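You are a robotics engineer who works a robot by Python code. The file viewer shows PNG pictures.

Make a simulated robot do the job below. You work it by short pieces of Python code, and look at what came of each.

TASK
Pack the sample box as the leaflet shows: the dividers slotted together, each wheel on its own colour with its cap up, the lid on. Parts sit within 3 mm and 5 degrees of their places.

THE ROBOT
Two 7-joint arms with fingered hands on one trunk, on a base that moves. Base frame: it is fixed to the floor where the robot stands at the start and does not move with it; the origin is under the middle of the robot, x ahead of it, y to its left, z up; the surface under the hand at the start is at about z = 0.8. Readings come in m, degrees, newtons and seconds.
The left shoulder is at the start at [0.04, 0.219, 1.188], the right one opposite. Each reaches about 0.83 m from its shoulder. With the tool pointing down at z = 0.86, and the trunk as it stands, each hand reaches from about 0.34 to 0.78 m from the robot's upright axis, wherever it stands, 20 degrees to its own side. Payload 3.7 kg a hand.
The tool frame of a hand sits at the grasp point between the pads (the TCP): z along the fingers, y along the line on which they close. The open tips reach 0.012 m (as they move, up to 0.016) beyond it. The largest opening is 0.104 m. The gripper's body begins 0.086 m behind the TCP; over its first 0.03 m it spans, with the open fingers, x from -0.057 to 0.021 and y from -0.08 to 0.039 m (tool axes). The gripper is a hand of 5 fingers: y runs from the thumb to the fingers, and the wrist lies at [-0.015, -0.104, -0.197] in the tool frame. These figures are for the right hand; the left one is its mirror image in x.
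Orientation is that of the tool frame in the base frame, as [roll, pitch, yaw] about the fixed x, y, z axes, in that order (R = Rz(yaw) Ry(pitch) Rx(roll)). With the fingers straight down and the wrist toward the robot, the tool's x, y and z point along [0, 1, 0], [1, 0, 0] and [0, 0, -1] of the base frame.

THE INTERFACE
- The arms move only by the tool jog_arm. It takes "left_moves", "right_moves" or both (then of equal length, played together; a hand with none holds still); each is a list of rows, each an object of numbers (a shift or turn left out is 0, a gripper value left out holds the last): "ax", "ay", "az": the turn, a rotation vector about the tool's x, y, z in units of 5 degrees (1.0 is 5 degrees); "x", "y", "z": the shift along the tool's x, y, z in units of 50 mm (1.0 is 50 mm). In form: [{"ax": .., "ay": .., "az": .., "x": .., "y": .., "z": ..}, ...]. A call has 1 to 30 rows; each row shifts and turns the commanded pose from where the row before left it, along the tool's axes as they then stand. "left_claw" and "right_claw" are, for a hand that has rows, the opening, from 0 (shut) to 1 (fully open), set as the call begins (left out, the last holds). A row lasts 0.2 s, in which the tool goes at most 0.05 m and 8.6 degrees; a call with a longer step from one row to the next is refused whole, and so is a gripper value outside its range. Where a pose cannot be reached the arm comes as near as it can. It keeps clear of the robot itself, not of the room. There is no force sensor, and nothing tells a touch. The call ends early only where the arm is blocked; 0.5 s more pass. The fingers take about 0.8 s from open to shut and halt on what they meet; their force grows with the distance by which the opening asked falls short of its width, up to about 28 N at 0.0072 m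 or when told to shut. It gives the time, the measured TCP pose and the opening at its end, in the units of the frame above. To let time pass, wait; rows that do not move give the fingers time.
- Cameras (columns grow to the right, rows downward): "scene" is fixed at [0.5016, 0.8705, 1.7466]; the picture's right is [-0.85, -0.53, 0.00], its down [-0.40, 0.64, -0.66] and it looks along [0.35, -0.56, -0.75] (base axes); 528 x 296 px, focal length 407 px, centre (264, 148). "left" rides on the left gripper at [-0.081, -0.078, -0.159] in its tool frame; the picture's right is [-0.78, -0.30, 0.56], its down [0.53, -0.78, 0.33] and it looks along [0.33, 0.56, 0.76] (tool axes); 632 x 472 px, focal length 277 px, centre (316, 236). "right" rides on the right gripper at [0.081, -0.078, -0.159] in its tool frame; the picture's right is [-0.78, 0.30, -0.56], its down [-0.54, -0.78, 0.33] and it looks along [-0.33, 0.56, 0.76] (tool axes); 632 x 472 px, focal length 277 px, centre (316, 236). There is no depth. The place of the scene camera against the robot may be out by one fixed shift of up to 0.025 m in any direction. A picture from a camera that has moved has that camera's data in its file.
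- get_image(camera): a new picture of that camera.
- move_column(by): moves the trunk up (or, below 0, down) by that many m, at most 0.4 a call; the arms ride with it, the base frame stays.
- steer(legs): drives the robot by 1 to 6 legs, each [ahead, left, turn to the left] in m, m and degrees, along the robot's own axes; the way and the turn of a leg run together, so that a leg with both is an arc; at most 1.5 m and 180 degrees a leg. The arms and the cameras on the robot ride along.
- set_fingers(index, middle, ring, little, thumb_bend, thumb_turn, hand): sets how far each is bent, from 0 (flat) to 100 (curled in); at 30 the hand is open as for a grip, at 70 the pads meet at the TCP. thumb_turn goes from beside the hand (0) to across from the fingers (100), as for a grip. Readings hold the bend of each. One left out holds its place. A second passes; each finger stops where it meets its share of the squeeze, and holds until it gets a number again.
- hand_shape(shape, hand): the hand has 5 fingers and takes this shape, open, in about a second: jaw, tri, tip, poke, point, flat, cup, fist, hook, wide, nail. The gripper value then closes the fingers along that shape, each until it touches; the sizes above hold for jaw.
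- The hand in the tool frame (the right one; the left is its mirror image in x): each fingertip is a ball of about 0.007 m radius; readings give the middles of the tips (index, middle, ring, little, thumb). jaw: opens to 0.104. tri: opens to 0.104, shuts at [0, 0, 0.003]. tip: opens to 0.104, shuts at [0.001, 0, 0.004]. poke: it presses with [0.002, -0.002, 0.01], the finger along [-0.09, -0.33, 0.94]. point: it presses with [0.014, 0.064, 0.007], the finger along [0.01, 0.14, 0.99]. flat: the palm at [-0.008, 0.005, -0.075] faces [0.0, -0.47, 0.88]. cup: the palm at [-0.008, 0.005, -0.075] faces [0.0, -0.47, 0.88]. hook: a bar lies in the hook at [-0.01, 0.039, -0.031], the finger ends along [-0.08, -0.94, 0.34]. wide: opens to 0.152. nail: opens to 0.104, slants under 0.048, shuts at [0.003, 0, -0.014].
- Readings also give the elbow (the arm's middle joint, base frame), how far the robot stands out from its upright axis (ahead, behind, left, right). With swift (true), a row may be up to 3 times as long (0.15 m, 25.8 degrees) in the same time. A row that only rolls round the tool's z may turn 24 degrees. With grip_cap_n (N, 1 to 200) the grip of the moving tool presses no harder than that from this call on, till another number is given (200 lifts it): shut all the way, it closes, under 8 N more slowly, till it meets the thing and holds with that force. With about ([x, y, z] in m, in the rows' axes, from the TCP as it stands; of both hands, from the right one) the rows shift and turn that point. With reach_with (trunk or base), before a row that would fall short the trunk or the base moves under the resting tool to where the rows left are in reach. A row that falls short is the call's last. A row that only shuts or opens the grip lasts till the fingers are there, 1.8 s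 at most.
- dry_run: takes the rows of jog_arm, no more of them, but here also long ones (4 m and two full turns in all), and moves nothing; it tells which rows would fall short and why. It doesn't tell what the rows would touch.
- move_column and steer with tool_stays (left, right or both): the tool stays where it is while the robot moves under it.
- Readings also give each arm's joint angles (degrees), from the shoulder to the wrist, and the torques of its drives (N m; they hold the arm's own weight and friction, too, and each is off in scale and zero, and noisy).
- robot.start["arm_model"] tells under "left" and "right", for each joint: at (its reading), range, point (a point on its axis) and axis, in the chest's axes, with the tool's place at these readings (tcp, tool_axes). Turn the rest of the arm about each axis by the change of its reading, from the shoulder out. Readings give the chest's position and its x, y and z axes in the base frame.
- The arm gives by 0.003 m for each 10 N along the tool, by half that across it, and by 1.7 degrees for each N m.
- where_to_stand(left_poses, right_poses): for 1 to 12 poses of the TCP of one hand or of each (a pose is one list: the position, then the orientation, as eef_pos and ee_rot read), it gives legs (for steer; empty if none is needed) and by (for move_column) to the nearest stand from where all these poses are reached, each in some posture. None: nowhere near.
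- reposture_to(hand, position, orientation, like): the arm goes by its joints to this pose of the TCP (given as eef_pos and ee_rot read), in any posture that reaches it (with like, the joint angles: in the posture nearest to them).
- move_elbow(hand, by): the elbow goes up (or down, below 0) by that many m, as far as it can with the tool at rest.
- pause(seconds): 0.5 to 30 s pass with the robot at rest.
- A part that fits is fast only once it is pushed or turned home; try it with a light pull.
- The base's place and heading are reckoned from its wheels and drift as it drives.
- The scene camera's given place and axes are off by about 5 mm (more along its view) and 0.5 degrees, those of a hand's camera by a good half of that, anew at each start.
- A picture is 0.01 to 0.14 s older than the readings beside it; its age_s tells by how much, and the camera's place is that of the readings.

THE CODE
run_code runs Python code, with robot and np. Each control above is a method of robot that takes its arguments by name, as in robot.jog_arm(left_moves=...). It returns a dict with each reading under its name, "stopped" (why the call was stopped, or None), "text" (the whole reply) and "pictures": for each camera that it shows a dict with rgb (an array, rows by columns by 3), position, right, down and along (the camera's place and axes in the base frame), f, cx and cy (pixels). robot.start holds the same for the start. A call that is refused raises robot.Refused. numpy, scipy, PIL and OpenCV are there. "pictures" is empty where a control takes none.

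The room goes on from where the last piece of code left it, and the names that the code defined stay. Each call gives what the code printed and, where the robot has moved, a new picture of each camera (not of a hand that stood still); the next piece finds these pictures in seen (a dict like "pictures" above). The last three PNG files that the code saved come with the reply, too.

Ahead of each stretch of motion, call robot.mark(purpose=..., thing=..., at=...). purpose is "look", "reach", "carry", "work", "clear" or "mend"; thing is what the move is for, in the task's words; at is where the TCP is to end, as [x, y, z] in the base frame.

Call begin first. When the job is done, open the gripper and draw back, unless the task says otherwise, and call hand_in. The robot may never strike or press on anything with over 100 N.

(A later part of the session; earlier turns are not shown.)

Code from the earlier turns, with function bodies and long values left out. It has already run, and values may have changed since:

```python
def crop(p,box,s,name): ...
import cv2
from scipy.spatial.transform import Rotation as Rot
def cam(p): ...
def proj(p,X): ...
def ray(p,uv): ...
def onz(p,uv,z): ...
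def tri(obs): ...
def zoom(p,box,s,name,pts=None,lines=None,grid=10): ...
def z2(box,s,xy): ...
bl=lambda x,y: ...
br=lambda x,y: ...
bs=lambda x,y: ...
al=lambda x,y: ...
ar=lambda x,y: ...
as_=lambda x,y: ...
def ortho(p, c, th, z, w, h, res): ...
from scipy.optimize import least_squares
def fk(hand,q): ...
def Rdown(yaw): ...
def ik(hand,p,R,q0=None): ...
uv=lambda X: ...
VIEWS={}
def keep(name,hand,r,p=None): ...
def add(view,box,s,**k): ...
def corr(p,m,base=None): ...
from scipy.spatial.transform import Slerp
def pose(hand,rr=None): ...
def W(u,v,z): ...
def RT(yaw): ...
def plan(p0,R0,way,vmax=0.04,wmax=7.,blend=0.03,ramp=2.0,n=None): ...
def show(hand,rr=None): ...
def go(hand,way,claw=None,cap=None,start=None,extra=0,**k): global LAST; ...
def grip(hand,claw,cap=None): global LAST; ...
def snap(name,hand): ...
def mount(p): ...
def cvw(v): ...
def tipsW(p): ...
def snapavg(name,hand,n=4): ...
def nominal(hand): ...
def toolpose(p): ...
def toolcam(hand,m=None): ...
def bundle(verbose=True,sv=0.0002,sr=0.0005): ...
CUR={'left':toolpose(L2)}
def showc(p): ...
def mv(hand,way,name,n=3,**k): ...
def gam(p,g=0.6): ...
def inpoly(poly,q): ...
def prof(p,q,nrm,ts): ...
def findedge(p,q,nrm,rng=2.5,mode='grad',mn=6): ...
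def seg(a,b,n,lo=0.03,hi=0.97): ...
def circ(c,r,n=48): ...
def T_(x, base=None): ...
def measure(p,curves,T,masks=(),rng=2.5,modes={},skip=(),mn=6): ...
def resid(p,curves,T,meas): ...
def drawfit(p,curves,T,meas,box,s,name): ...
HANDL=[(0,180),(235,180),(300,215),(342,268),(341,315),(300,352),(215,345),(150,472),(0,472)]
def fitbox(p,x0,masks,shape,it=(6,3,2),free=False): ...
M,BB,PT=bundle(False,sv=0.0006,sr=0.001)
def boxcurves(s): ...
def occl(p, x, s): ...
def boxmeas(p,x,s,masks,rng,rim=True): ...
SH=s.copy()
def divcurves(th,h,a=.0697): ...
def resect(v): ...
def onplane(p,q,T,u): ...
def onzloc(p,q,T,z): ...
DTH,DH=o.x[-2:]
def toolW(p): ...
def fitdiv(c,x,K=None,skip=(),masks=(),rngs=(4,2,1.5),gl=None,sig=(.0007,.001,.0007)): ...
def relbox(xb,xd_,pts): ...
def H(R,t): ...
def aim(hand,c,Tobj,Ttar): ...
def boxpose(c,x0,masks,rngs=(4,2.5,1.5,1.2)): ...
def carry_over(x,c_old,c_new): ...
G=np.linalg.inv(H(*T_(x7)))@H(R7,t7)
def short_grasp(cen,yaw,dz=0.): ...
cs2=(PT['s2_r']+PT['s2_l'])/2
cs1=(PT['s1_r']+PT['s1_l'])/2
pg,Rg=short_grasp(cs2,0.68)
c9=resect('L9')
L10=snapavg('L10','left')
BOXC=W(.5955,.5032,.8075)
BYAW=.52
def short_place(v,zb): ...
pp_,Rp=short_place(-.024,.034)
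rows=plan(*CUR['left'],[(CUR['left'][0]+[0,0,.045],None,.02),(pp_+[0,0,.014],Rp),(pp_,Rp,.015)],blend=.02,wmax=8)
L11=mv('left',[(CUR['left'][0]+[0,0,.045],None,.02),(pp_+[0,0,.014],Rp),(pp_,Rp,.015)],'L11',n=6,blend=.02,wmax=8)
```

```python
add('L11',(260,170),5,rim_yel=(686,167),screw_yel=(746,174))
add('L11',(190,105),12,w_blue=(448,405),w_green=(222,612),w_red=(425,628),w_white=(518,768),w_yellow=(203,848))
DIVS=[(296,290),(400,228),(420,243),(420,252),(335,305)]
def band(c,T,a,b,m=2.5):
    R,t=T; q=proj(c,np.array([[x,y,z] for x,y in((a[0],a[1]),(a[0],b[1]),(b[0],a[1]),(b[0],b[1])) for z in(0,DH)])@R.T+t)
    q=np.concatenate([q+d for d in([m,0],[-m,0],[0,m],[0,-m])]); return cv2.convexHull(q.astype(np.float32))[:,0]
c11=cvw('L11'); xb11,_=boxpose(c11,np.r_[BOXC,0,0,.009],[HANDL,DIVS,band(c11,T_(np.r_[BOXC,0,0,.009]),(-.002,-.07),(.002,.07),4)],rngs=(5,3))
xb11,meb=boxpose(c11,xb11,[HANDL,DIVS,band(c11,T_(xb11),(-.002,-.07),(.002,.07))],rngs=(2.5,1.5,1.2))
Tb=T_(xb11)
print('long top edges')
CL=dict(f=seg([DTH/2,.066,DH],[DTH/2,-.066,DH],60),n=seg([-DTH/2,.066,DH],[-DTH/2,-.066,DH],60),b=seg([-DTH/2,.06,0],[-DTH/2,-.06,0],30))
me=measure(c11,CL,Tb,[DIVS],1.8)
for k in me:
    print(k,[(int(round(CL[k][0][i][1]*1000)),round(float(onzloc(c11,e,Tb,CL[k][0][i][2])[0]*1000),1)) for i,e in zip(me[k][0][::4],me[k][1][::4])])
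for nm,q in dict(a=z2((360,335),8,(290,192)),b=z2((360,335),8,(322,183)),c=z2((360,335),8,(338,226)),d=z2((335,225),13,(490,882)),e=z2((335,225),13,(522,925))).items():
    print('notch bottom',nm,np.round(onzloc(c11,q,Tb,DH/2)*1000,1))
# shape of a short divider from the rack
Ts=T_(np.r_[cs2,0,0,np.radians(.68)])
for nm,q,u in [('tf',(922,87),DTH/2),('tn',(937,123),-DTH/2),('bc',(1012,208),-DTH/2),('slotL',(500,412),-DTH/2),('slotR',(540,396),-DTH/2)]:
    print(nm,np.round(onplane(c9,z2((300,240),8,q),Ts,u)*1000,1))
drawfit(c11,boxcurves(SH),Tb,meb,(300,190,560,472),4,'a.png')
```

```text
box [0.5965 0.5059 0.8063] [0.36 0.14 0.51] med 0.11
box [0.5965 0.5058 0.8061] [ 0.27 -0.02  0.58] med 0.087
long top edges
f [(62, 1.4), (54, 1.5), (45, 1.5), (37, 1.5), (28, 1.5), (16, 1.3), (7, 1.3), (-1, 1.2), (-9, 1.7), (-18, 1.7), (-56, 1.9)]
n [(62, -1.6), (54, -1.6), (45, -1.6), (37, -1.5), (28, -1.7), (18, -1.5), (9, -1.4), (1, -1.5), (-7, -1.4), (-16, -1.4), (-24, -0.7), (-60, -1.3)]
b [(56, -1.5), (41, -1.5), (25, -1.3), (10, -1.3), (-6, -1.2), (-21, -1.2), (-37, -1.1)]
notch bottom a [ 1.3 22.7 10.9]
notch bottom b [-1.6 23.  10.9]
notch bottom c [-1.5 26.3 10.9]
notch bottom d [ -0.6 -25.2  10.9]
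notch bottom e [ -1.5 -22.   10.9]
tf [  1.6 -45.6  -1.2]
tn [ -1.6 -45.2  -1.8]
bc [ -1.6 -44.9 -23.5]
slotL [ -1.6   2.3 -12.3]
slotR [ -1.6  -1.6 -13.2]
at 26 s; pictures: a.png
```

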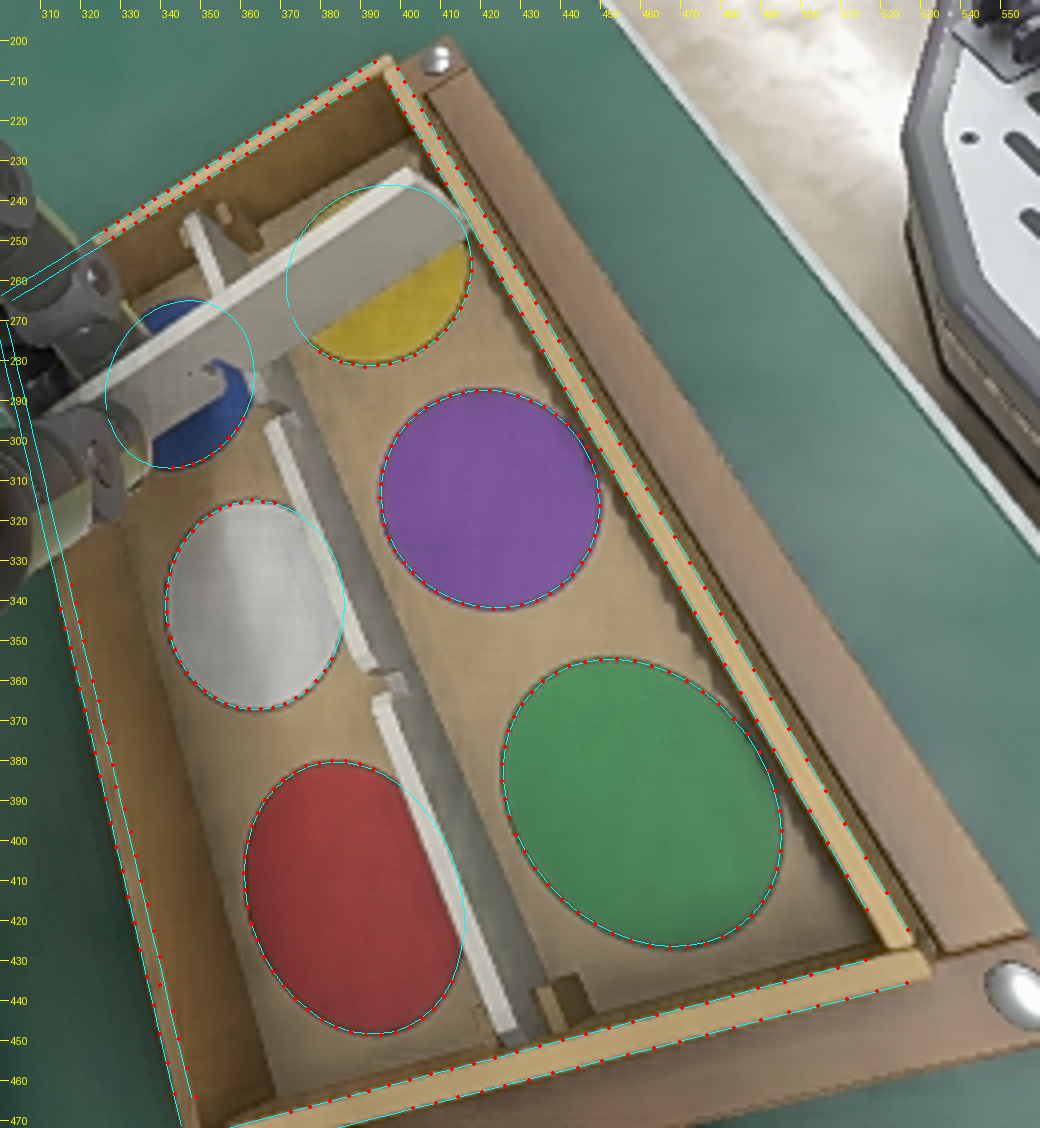

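```python
def shortcurves():
    e=DTH/2
    return dict(tf=seg([e,.006,0],[e,-.044,0],40),tn=seg([-e,.008,0],[-e,-.044,0],40),b1=seg([-e,-.010,-DH],[-e,-.042,-DH],26),b2=seg([-e,.016,-DH],[-e,.005,-DH],10))
KS=dict(tf=[DTH/2,-.0454,0],tn=[-DTH/2,-.0454,0],bc=[-DTH/2,-.0449,-DH],st=[-DTH/2,0,-.0112],sb=[-DTH/2,0,-DH])
def fitshort(c,x,K,rngs=(1.5,1.2),gl=np.array([.0004,.021,-.0088]),sig=(.0006,.001,.0012),skip=()):
    t5,R5=toolW(c); C=shortcurves()
    def g(y):
        R,t=T_(y); return [(R.T@(t5+R5@[0,0,.0035]-t)-gl)/sig]+[(proj(c,R@KS[k]+t)-q)/(.35 if k[0]=='t' else .5) for k,q in K.items()]
    x=least_squares(lambda y:np.concatenate(g(y)),x,x_scale=.001).x
    for rng in rngs:
        me=measure(c,C,T_(x),[],rng,mn=3,skip=skip)
        o=least_squares(lambda y:np.concatenate([resid(c,C,T_(y),me)/.35]+g(y)),x,x_scale=.001,loss='soft_l1'); x=o.x
    print('grip',np.round(T_(x)[0].T@(t5+R5@[0,0,.0035]-x[:3])*1000,1),{k:np.round(proj(c,T_(x)[0]@KS[k]+x[:3])-q,1).tolist() for k,q in K.items()},'sd',np.round(np.sqrt(np.diag(np.linalg.inv(o.jac.T@o.jac)))*1000,1))
    return x,me
def xfrom(A): return np.r_[A[:3,3],Rot.from_matrix(A[:3,:3]@T_(np.zeros(6))[0].T).as_rotvec()]
Gs=G.copy(); Gs[:3,3]=[-0.0003,0.021,-0.0047]
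t11,R11=toolW(c11)
K11={k:z2((335,225),13,q) for k,q in dict(tf=(863,82),tn=(897,143),bc=(1066,308),st=(223,726),sb=(327,793)).items()}
x11,me=fitshort(c11,xfrom(H(R11,t11)@np.linalg.inv(Gs)),K11)
SENDS=[[0,-.046,-DH],[0,0,-DH],[0,.046,-DH],[0,-.046,0],[0,0,0],[0,.046,0]]
print(relbox(xb11,x11,SENDS))
def short_tar(xb,v,zb,u=0): return H(*T_(xb))@H(Rot.from_rotvec([0,0,-np.pi/2]).as_matrix(),[u,v,zb+DH])
p_,R_=aim('left',c11,H(*T_(x11)),short_tar(xb11,-.0236,.0265))
drawfit(c11,shortcurves(),T_(x11),me,(315,225,425,310),10,'a.png')
```

```text
grip [ 2.2 22.2 -7.9] {'tf': [0.0, 0.2], 'tn': [-0.1, -0.6], 'bc': [-0.0, 0.5], 'st': [0.0, 0.5], 'sb': [0.1, -0.5]} sd [ 0.1  0.6  0.9  9.9 11.4  7.5]
[[-47.84 -27.54  37.05]
 [ -1.96 -24.99  34.97]
 [ 43.92 -22.44  32.9 ]
 [-46.84 -27.92  58.81]
 [ -0.95 -25.37  56.73]
 [ 44.93 -22.82  54.66]]
move [ 1.1  0.6 -7.4] turn [-1.0491 -2.5997 -3.1792]
at 26 s; pictures: a.png
```

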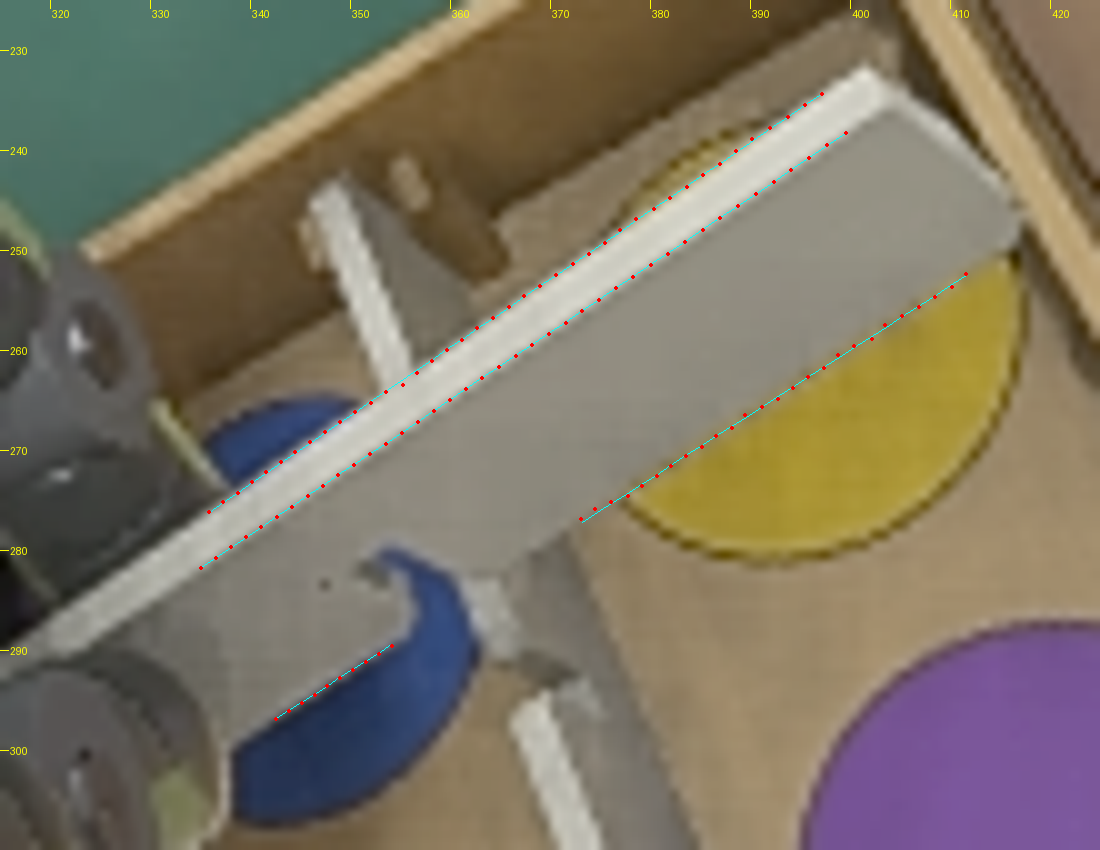

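```python
L12=mv('left',[(p_,R_)],'L12',n=6,vmax=0.01)
def longband(c,xb,m=2.5): return band(c,T_(xb),(-.002,-.07),(.002,.07),m)
c12=cvw('L12'); xb12,meb=boxpose(c12,xb11,[HANDL,DIVS,longband(c12,xb11,4)])
GL=np.array([.002,.022,-.008])
x12,me=fitshort(c12,carry_over(x11,c11,c12),K11,gl=GL)
print(relbox(xb12,x12,SENDS))
drawfit(c12,shortcurves(),T_(x12),me,(315,225,425,310),10,'a.png')
```

```text
left t 27.2 uvz [0.6188 0.4817 0.8487] yaw -91.33 zaxis [ 0.0417 -0.0914 -0.9949] gap 0.0 stopped None chest [0.273, 0.313, 1.1882]
  tips [[-0.0085, 0.0062, 0.0043], [0.0097, 0.0045, 0.0046], [0.0246, -0.005, -0.066], [0.0371, -0.0044, -0.0692], [0.0007, -0.0075, 0.0016]] bend [70.0, 71.0, 100.0, 100.0, 70.0, 100.0]
  q [62.3, 38.2, -75.6, 85.6, 102.3, -56.7, -59.0] tau [16.92, 1.13, 5.65, 1.65, 1.04, 0.34, -0.04]
  cmd [0.6178 0.4802 0.8512] cam-cmd [ 0.9  1.7 -0.2] read-cmd [ 1.   1.4 -2.5] rot cam-cmd [-0.23 -0.21 -0.15]
box [0.5962 0.5073 0.807 ] [ 0.04 -0.08  0.42] med 0.096
grip [ 2.6 22.3 -8.3] {'tf': [-0.8, -2.2], 'tn': [-0.8, -3.3], 'bc': [-1.4, -1.6], 'st': [0.1, -0.3], 'sb': [-0.1, -1.0]} sd [ 0.3  0.6  0.9 14.  20.5 13.9]
[[-45.54 -26.08  25.32]
 [  0.4  -24.03  26.42]
 [ 46.34 -21.98  27.52]
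 [-46.05 -26.25  47.11]
 [ -0.11 -24.2   48.2 ]
 [ 45.83 -22.15  49.3 ]]
at 27 s; pictures: scene, left, a.png
```

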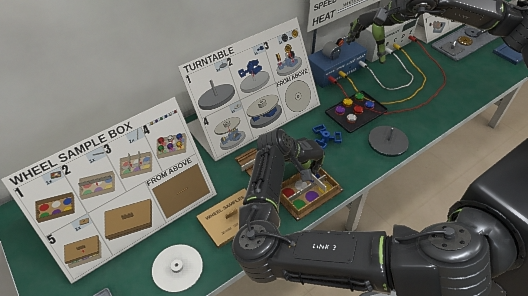

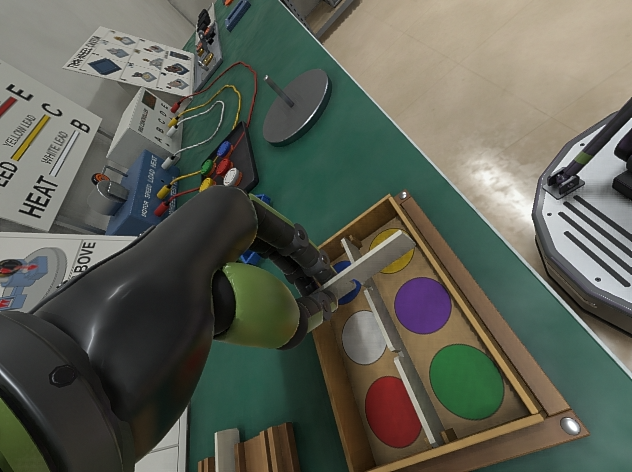

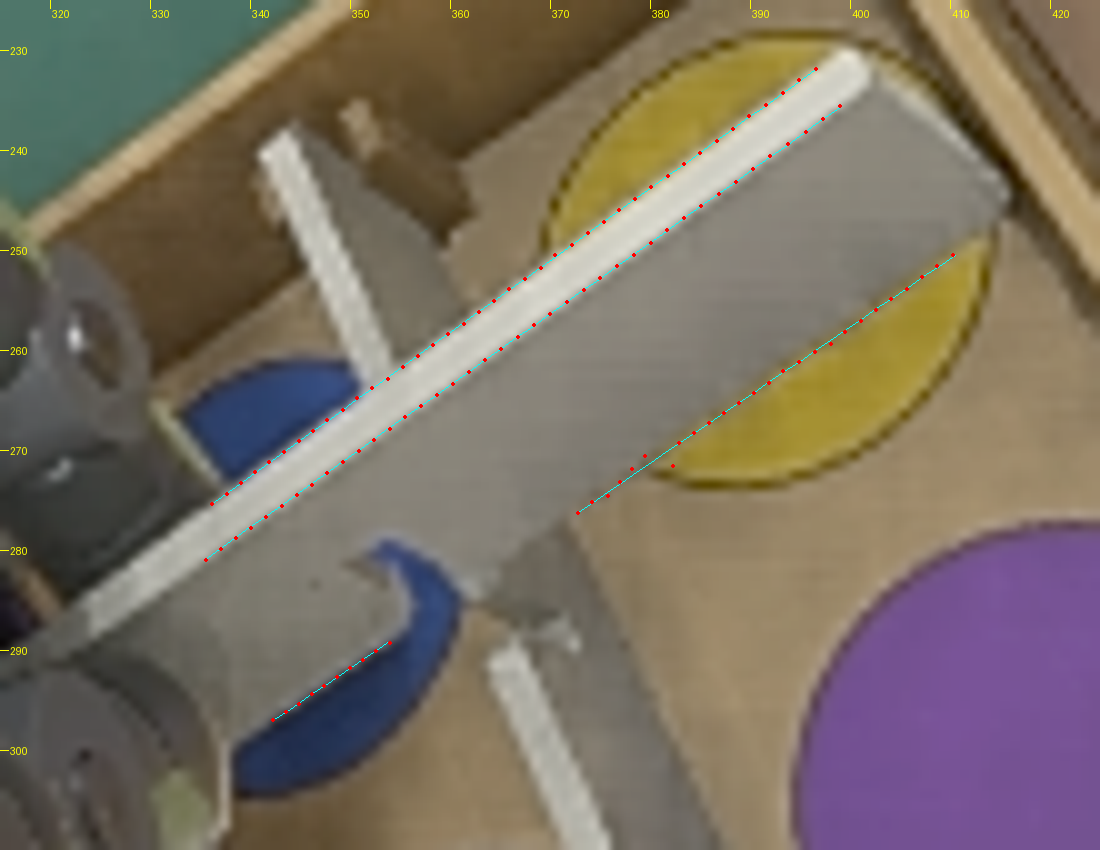

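```python
Lx=snapavg('Lx','left',6); print(Lx['tips'].tolist()); del VIEWS['Lx']
cx=dict(c12); cx['rgb']=Lx['rgb']
K12={k:z2((315,225),10,q) for k,q in dict(tf=(852,45),tn=(873,89),bc=(1008,205),st=(365,552),sb=(450,603)).items()}
for c in(c12,cx):
    x12,me=fitshort(c,x12,K12,gl=GL); print(relbox(xb12,x12,SENDS))
zoom(gam(cx,.7),(335,225,425,305),13,'a.png',grid=5,pts=list(K12.values()))
```

```text
[[-0.0085, 0.0062, 0.0043], [0.0097, 0.0045, 0.0046], [0.0246, -0.005, -0.066], [0.0371, -0.0044, -0.0692], [0.0007, -0.0075, 0.0016]]
grip [ 2.4 22.2 -8. ] {'tf': [-0.4, 0.0], 'tn': [0.1, -0.6], 'bc': [-0.1, 1.5], 'st': [0.4, 0.5], 'sb': [0.1, -0.4]} sd [ 0.2  0.5  0.8  9.8 12.3  8.4]
[[-45.78 -25.19  26.92]
 [  0.2  -23.9   26.74]
 [ 46.18 -22.61  26.56]
 [-45.7  -25.24  48.71]
 [  0.28 -23.95  48.53]
 [ 46.27 -22.66  48.35]]
grip [ 2.4 22.2 -8. ] {'tf': [-0.4, 0.0], 'tn': [0.1, -0.6], 'bc': [-0.1, 1.5], 'st': [0.4, 0.5], 'sb': [0.1, -0.4]} sd [ 0.2  0.5  0.8  9.8 12.3  8.4]
[[-45.79 -25.19  26.93]
 [  0.19 -23.91  26.75]
 [ 46.18 -22.63  26.56]
 [-45.7  -25.23  48.72]
 [  0.28 -23.95  48.53]
 [ 46.27 -22.66  48.35]]
at 27 s; pictures: a.png
```

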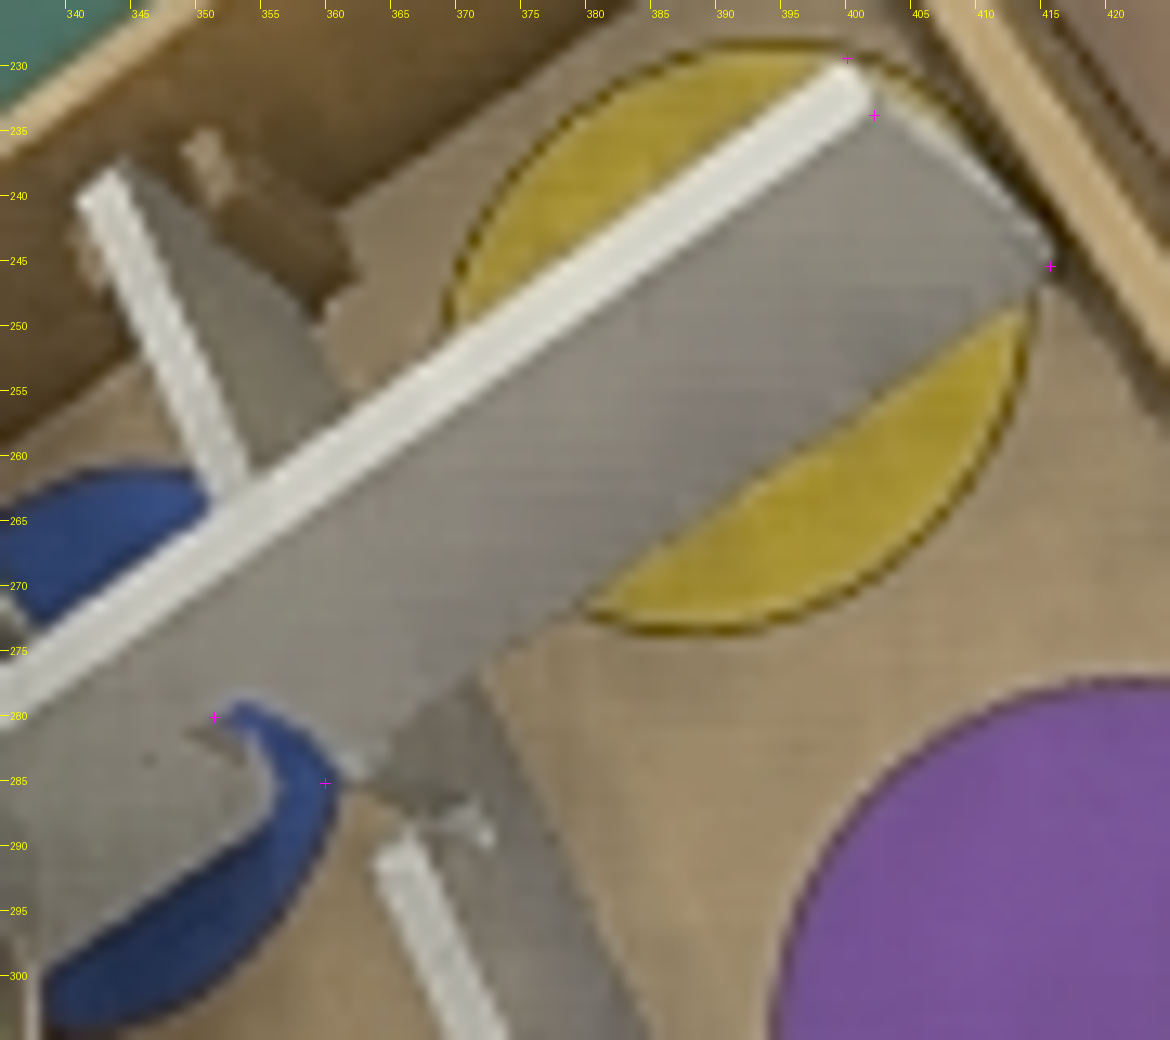

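```python
p_,R_=aim('left',c12,H(*T_(x12)),short_tar(xb12,-.0236,.0125))
L13=mv('left',[(p_,R_)],'L13',n=6,vmax=0.007)
c13=cvw('L13'); xb13,meb=boxpose(c13,xb12,[HANDL,DIVS,longband(c13,xb12,4)])
def keys_from(c,x,names=('tf','tn','st','sb')): return {k:proj(c,T_(x)[0]@KS[k]+x[:3]) for k in names}
x13,me=fitshort(c13,carry_over(x12,c12,c13),K12,gl=GL,rngs=(2.5,1.5,1.2))
print(relbox(xb13,x13,SENDS))
zoom(gam(c13,.7),(325,215,425,305),12,'a.png',grid=5,pts=list(K12.values()))
```

```text
move [ -0.3  -0.2 -14.2] turn [-0.1077 -0.2278 -1.5995]
left t 28.5 uvz [0.6173 0.4814 0.8354] yaw -93.0 zaxis [ 0.0338 -0.0907 -0.9953] gap 0.0 stopped None chest [0.273, 0.313, 1.1882]
  tips [[-0.0078, 0.0058, 0.0048], [0.0097, 0.0045, 0.0046], [0.0246, -0.005, -0.066], [0.0371, -0.0044, -0.0692], [-0.0007, -0.0069, 0.0025]] bend [70.0, 71.0, 100.0, 100.0, 70.0, 100.0]
  q [60.9, 37.2, -75.5, 83.5, 103.0, -57.3, -62.4] tau [17.01, 1.03, 5.04, 2.12, 0.83, 0.55, 0.01]
  cmd [0.6175 0.48   0.837 ] cam-cmd [-0.3  1.6  0.4] read-cmd [-0.2  1.4 -1.6] rot cam-cmd [-0.01  0.13 -0.34]
box [0.5955 0.5063 0.8073] [ 0.22 -0.07  0.38] med 0.105
grip [ 2.1 21.6 -7. ] {'tf': [0.3, 3.0], 'tn': [0.7, 2.5], 'bc': [0.4, 3.8], 'st': [0.5, 1.6], 'sb': [0.1, 0.3]} sd [ 0.2  0.5  0.8 11.1 15.6  9.9]
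[[-46.05 -21.23  12.8 ]
 [ -0.07 -22.63  12.17]
 [ 45.9  -24.03  11.54]
 [-45.74 -20.87  34.59]
 [  0.24 -22.27  33.96]
 [ 46.21 -23.67  33.33]]
at 28 s; pictures: scene, left, a.png
```

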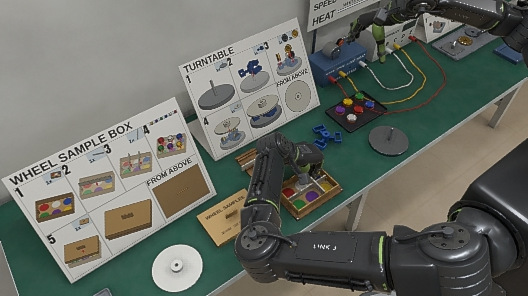

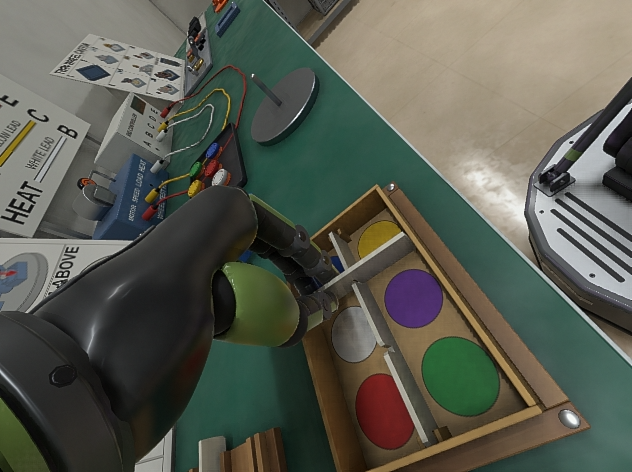

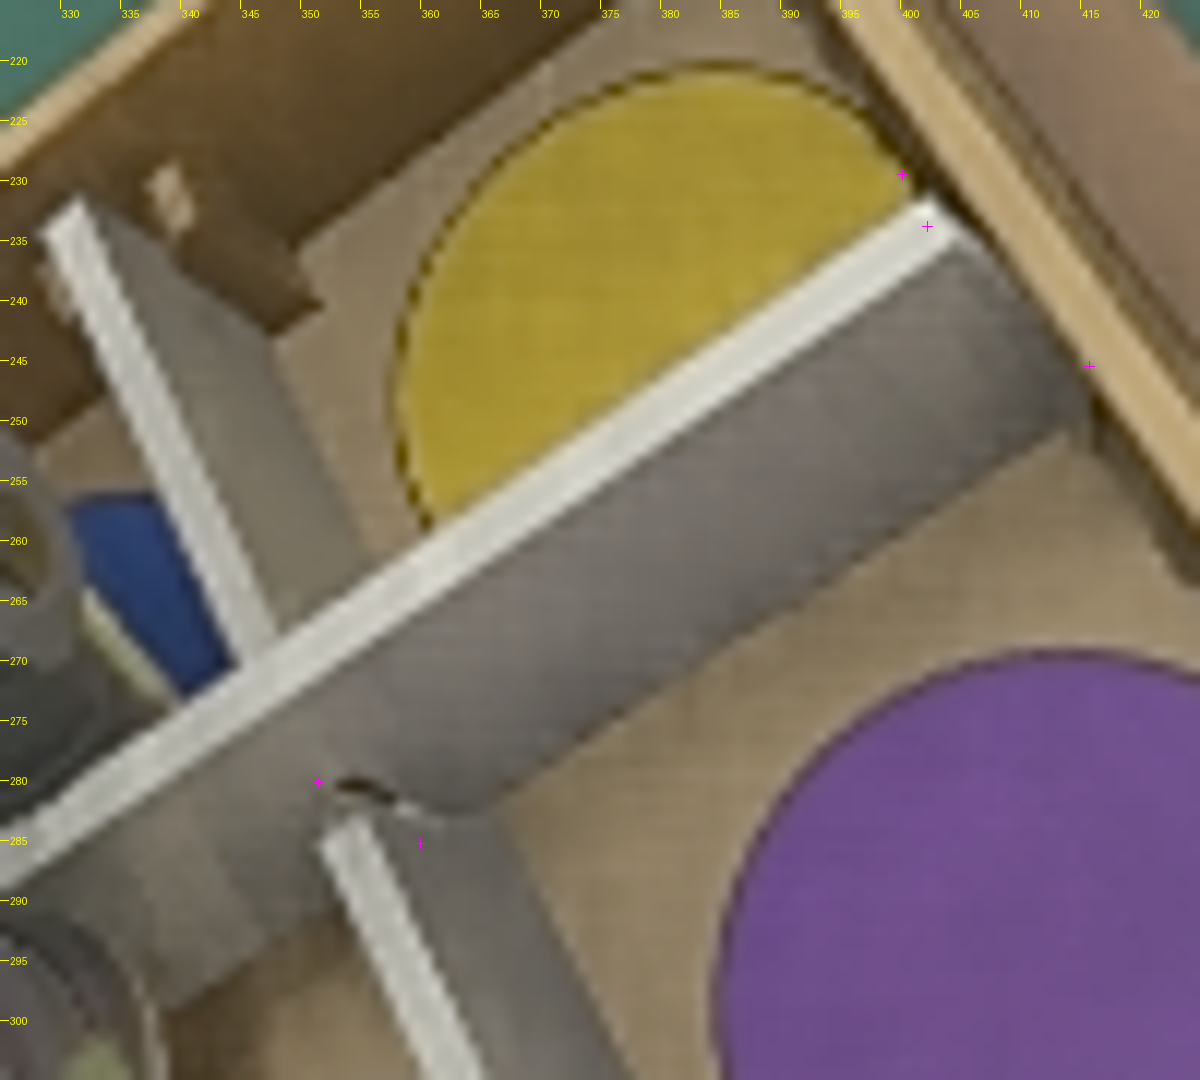

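```python
K13={k:z2((325,215),12,q) for k,q in dict(tf=(928,197),tn=(958,250)).items()}
x13,me=fitshort(c13,x13,K13,gl=GL,sig=(.0005,.0007,.0006)); print(relbox(xb13,x13,SENDS))
p_,R_=aim('left',c13,H(*T_(x13)),short_tar(xb13,-.0236,-.0008))
Rh=Slerp([0,1],Rot.from_matrix([CUR['left'][1],R_]))(.7).as_matrix()
mid=p_.copy(); mid[2]=CUR['left'][0][2]-.002
L14=mv('left',[(mid,Rh,.003),(p_,Rh)],'L14',n=6,vmax=0.005,blend=.001,ramp=1.5)
c14=cvw('L14'); xb14,meb=boxpose(c14,xb13,[HANDL,DIVS,longband(c14,xb13,4)])
Tt=short_tar(xb14,-.0236,0); Tt=(Tt[:3,:3],Tt[:3,3]); C=shortcurves(); me=measure(c14,C,Tt,[],2.5,mn=3)
for k in me: print(k,np.round(resid(c14,C,Tt,{k:me[k]})[::3],1))
drawfit(c14,C,Tt,me,(315,215,425,310),10,'a.png')
```

```text
grip [ 2.3 22.5 -7.6] {'tf': [-0.2, 0.0], 'tn': [-0.1, -0.5]} sd [ 0.2  0.5  0.8 16.  24.7 15.6]
[[-46.67 -21.67  12.01]
 [ -0.68 -22.61  12.27]
 [ 45.31 -23.54  12.54]
 [-46.79 -21.28  33.79]
 [ -0.8  -22.21  34.06]
 [ 45.19 -23.14  34.32]]
move [  0.9  -0.8 -13.2] turn [1.0288 0.3279 1.1701]
left t 29.7 uvz [0.6187 0.4816 0.8235] yaw -92.16 zaxis [ 0.0357 -0.0745 -0.9966] gap 0.0 stopped None chest [0.2728, 0.3131, 1.1883]
  tips [[-0.0078, 0.0058, 0.0048], [0.0097, 0.0045, 0.0046], [0.0246, -0.005, -0.066], [0.0371, -0.0044, -0.0692], [-0.0007, -0.0069, 0.0025]] bend [70.0, 71.0, 100.0, 100.0, 70.0, 100.0]
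  q [60.2, 36.4, -76.1, 82.5, 101.5, -56.3, -61.9] tau [15.59, 0.83, 4.27, 2.06, 0.55, 0.36, 0.01]
  cmd [0.6184 0.4792 0.8238] cam-cmd [-0.9  2.9  1.6] read-cmd [ 0.4  2.4 -0.3] rot cam-cmd [ 0.23 -0.08 -0.36]
box [0.5952 0.5076 0.8077] [ 0.32 -0.06  0.59] med 0.112
tf [-0.1  0.1 -0.1 -0.2 -0.2 -0.2 -0.2 -0.3 -0.3 -0.3 -0.4 -0.4 -0.5]
tn [-0.1 -0.1 -0.1 -0.1 -0.2 -0.2 -0.2 -0.3 -0.3 -0.4 -0.3 -0.4 -0.5 -0.4]
b1 [-0.2 -0.2 -0.2 -0.3 -0.3 -0.4 -0.5 -0.5 -0.7]
b2 [-0.1  0.2  0.9]
at 30 s; pictures: scene, left, a.png
```

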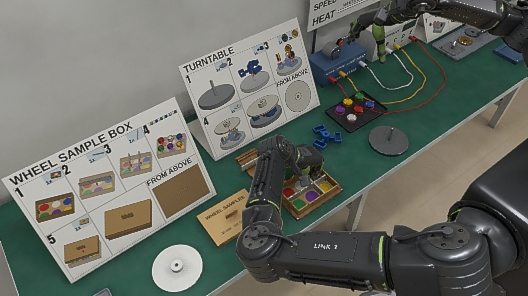

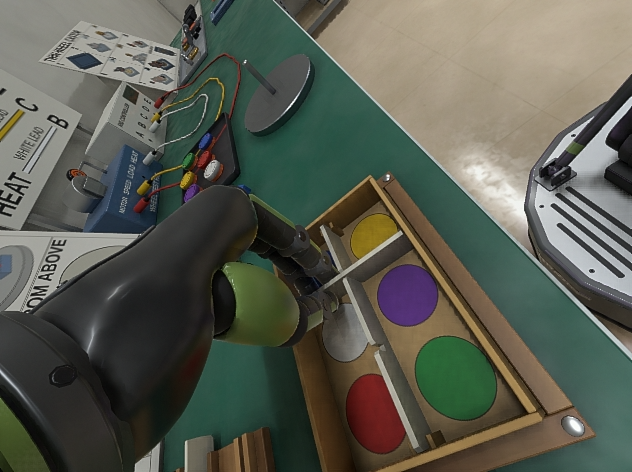

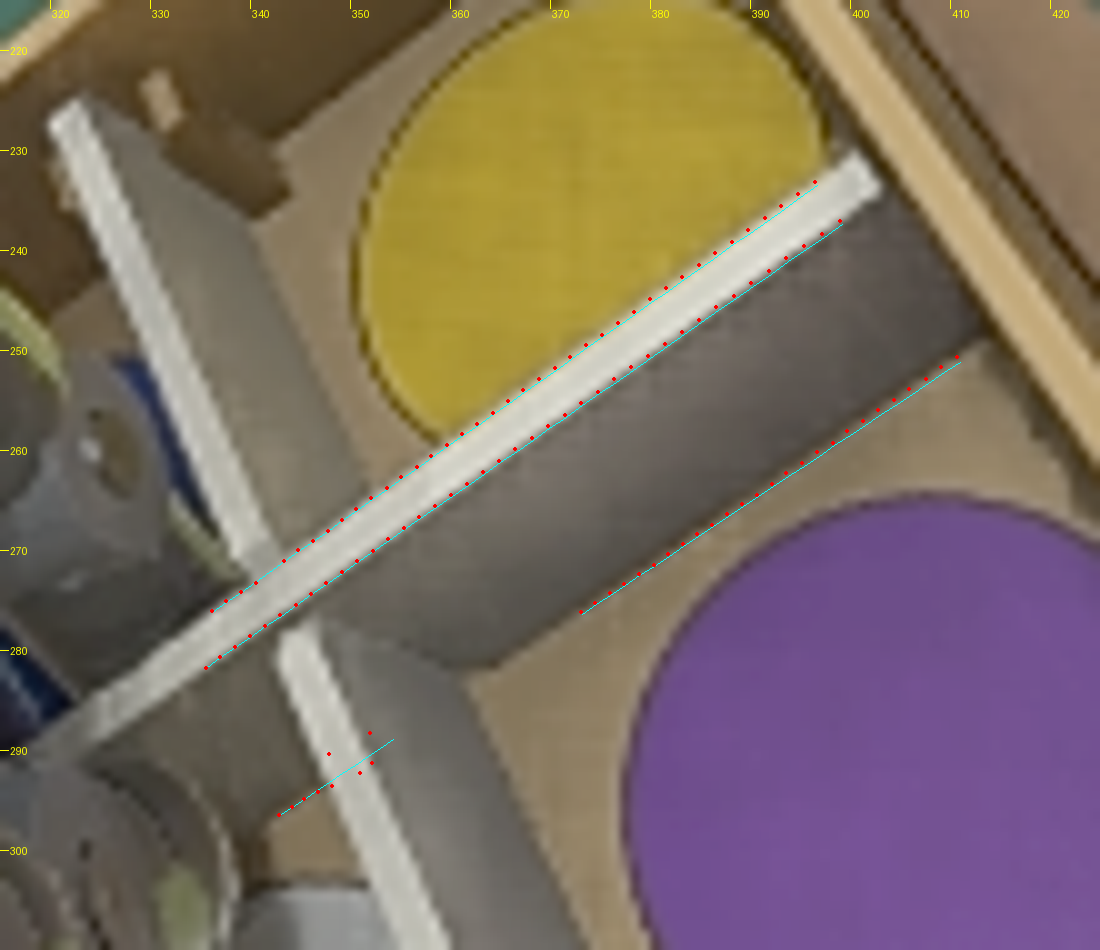

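```python
robot.mark(purpose='clear',thing='first short divider',at=(CUR['left'][0]+[0,0,.04]).tolist())
grip('left',0.16)
pg,Rg=short_grasp(cs1,0.72); pg=pg+W(.0002,.0003,-.0004)
robot.mark(purpose='reach',thing='second short divider',at=pg.tolist())
L15=mv('left',[(CUR['left'][0]+[0,0,.045],None,.025),(pg+[0,0,.042],Rg),(pg,Rg,.014)],'L15',blend=.02,wmax=8)
zoom(gam(cvw('L15')),(270,215,440,330),6,'a.png',pts=[PT[n] for n in PT]+list(tipsW(L15)))
```

```text
left t 31.0 uvz [0.6169 0.4804 0.8226] yaw -92.15 zaxis [ 0.034  -0.0727 -0.9968] gap 0.0177 stopped None chest [0.273, 0.313, 1.1882]
  tips [[-0.0083, 0.0145, 0.004], [0.0082, 0.0155, 0.0048], [0.0256, -0.0056, -0.058], [0.0371, -0.0077, -0.0623], [-0.0004, -0.0171, 0.0028]] bend [63.0, 64.0, 97.0, 97.0, 63.0, 100.0]
  q [60.1, 36.4, -76.1, 82.5, 101.4, -56.2, -61.9] tau [17.56, 1.22, 4.96, 1.93, 0.94, 0.42, 0.0]
left t 35.2 uvz [0.7597 0.5905 0.8278] yaw 2.33 zaxis [ 0.0665 -0.0043 -0.9978] gap 0.0178 stopped None chest [0.2729, 0.3102, 1.19]
  tips [[-0.0083, 0.0145, 0.004], [0.0082, 0.0155, 0.0048], [0.0256, -0.0073, -0.0556], [0.0373, -0.0082, -0.0618], [-0.0004, -0.0171, 0.0028]] bend [63.0, 64.0, 95.0, 96.0, 63.0, 100.0]
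  q [60.7, 35.3, -75.1, 79.5, 34.1, -55.8, 56.4] tau [18.48, 1.35, 4.89, 2.05, -0.78, 0.5, -0.02]
  cmd [0.7588 0.591  0.8284] cam-cmd [ 0.4  1.7 -0.5] read-cmd [ 0.9 -0.5 -0.6] rot cam-cmd [ 0.04  0.15 -0.16]
at 35 s; pictures: scene, left, a.png
```

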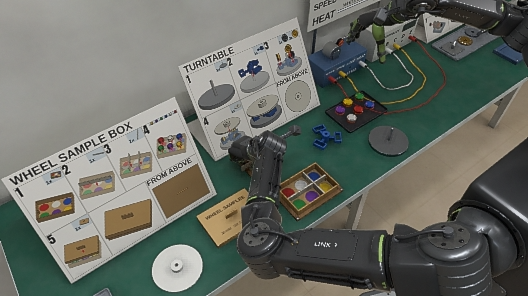

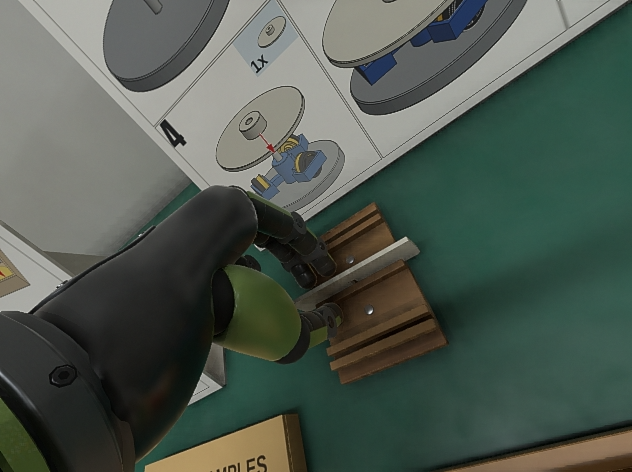

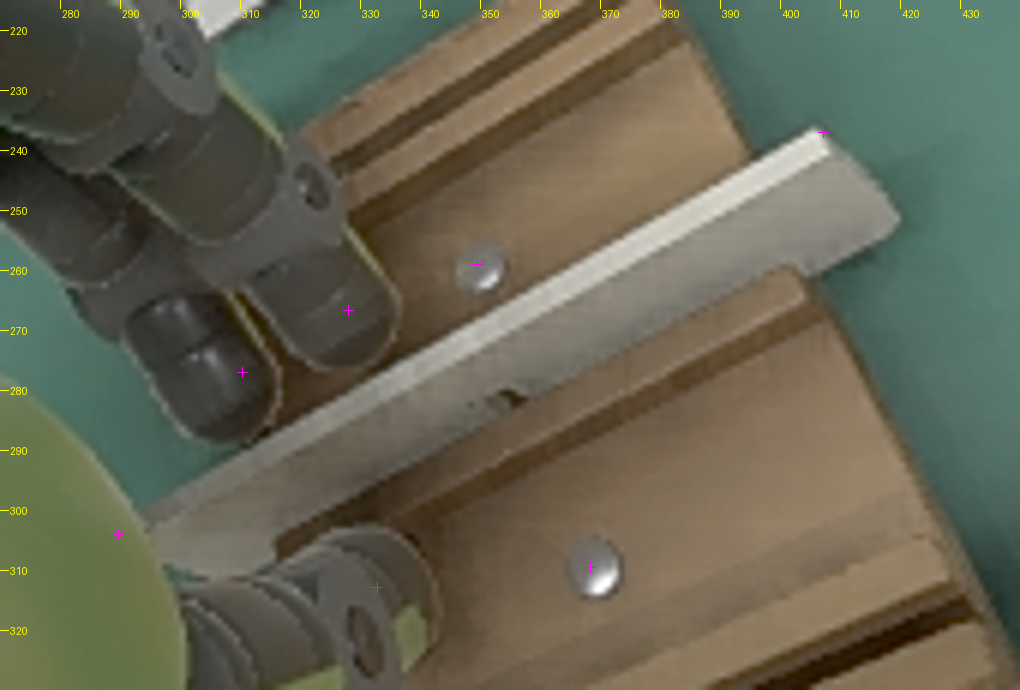

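```python
grip('left',0.0,cap=15)
pp_,Rp=short_place(.0246,.033); pp_=pp_+W(.0005,-.0005,0); Rp=Rot.from_rotvec([0,0,np.radians(-2)]).as_matrix()@Rp
robot.mark(purpose='carry',thing='second short divider',at=short_place(.0246,0)[0].tolist())
L16=mv('left',[(CUR['left'][0]+[0,0,.043],None,.02),(pp_+[0,0,.014],Rp),(pp_,Rp,.015)],'L16',n=6,blend=.02,wmax=8)
zoom(gam(L16,.7),(325,215,425,305),12,'a.png',grid=5)
```

```text
left t 36.9 uvz [0.7614 0.5912 0.8285] yaw 2.43 zaxis [ 0.0665 -0.0042 -0.9978] gap 0.0 stopped None chest [0.2735, 0.3124, 1.1899]
  tips [[-0.0092, 0.004, 0.004], [0.0092, 0.0054, 0.0028], [0.0247, -0.0085, -0.0613], [0.0366, -0.0086, -0.0667], [0.0004, -0.0079, 0.0028]] bend [67.0, 71.0, 99.0, 100.0, 69.0, 100.0]
  q [60.7, 35.4, -75.0, 79.6, 33.9, -55.8, 56.5] tau [16.88, 1.76, 4.26, 2.27, -0.2, -0.18, -0.09]
left t 40.7 uvz [0.6149 0.5296 0.8562] yaw -90.27 zaxis [-0.0073 -0.0697 -0.9975] gap 0.0 stopped None chest [0.2733, 0.3132, 1.1892]
  tips [[-0.0083, 0.0019, 0.0036], [0.0092, 0.0054, 0.0028], [0.0245, -0.0037, -0.0654], [0.0372, -0.0052, -0.0706], [0.0001, -0.0099, 0.0025]] bend [69.0, 71.0, 100.0, 100.0, 68.0, 100.0]
  q [63.0, 42.9, -75.2, 84.5, 106.9, -61.0, -62.3] tau [16.89, 1.5, 5.34, 1.5, 0.9, 0.46, 0.02]
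  cmd [0.6168 0.5278 0.8576] cam-cmd [-1.5  1.5 -1. ] read-cmd [-1.8  1.8 -1.4] rot cam-cmd [-0.14  0.07 -0.48]
at 41 s; pictures: scene, left, a.png
```

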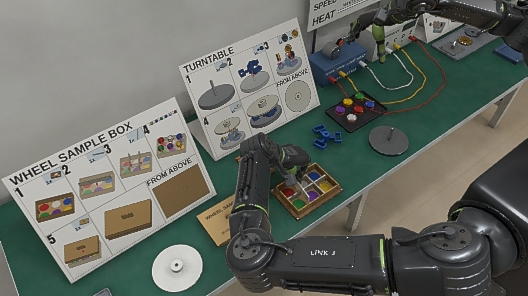

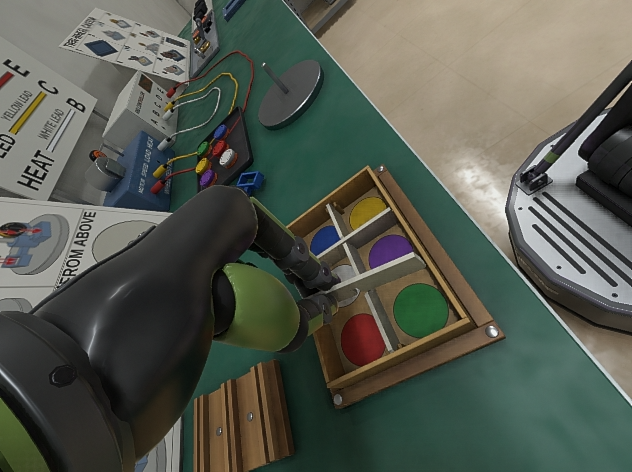

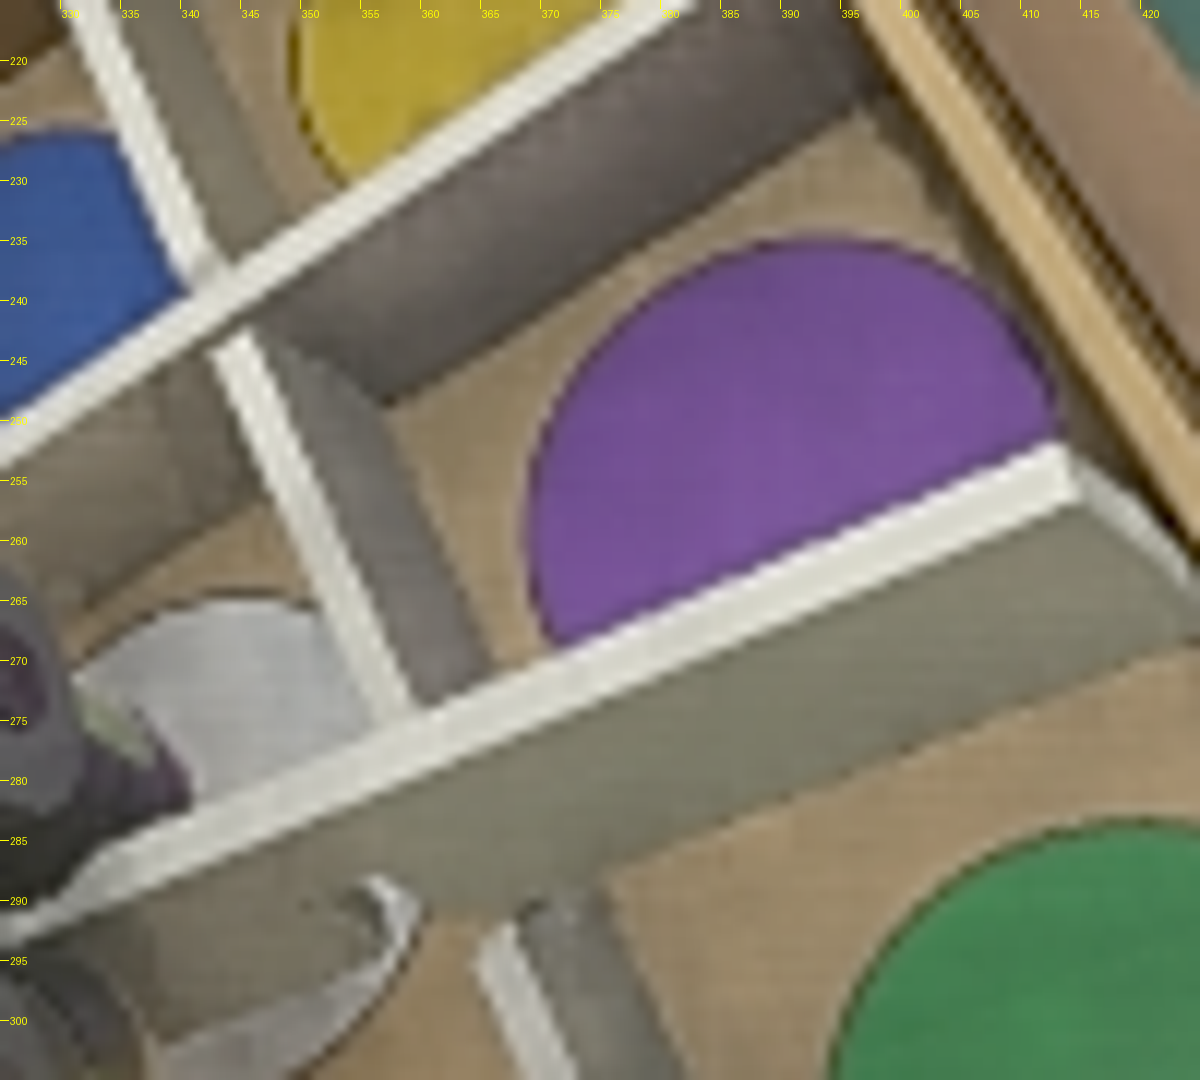

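```python
zoom(gam(L16,.7),(290,235,440,325),8,'a.png',grid=5)
DIVS2=[(300,292),(413,249),(430,262),(430,270),(335,306)]
def shortband(c,xb,v,m=2.5): return band(c,T_(xb),(-.046,v-.002),(.046,v+.002),m)
c16=cvw('L16'); xb16,_=boxpose(c16,xb14,[HANDL,DIVS2,longband(c16,xb14,5),shortband(c16,xb14,-.0236,5)],rngs=(5,3))
xb16,meb=boxpose(c16,xb16,[HANDL,DIVS2,longband(c16,xb16),shortband(c16,xb16,-.0236)],rngs=(2.5,1.5,1.2))
K16={k:z2((325,215),12,q) for k,q in dict(tf=(1062,440),tn=(1080,497),st=(352,886),sb=(432,940)).items()}
t16,R16=toolW(c16)
x16,me=fitshort(c16,xfrom(H(R16,t16)@np.linalg.inv(Gs)),K16,gl=np.array([.0042,.022,-.008]),sig=(.0008,.001,.001),rngs=(2,1.5,1.2))
print(relbox(xb16,x16,SENDS))
p_,R_=aim('left',c16,H(*T_(x16)),short_tar(xb16,.0246,.0265))
drawfit(c16,shortcurves(),T_(x16),me,(315,235,435,320),9,'b.png')
drawfit(c16,boxcurves(SH),T_(xb16),meb,(270,150,520,420),4,'c.png')
```

```text
box [0.5951 0.5067 0.8065] [ 0.02 -0.    0.56] med 0.102
box [0.5952 0.5066 0.8062] [ 0.08 -0.13  0.6 ] med 0.069
grip [ 4.1 22.  -7.8] {'tf': [-0.2, 0.1], 'tn': [0.3, 0.1], 'st': [-0.0, 0.8], 'sb': [0.3, 0.1]} sd [ 0.1  0.5  0.9  9.7 17.   7.8]
[[-46.03  35.59  31.58]
 [ -0.49  29.13  32.38]
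 [ 45.04  22.68  33.19]
 [-46.35  36.07  53.36]
 [ -0.81  29.62  54.17]
 [ 44.73  23.16  54.97]]
move [ 1.6 -1.8 -6.3] turn [1.1587 0.9131 8.09  ]
at 41 s; pictures: a.png, b.png, c.png
```

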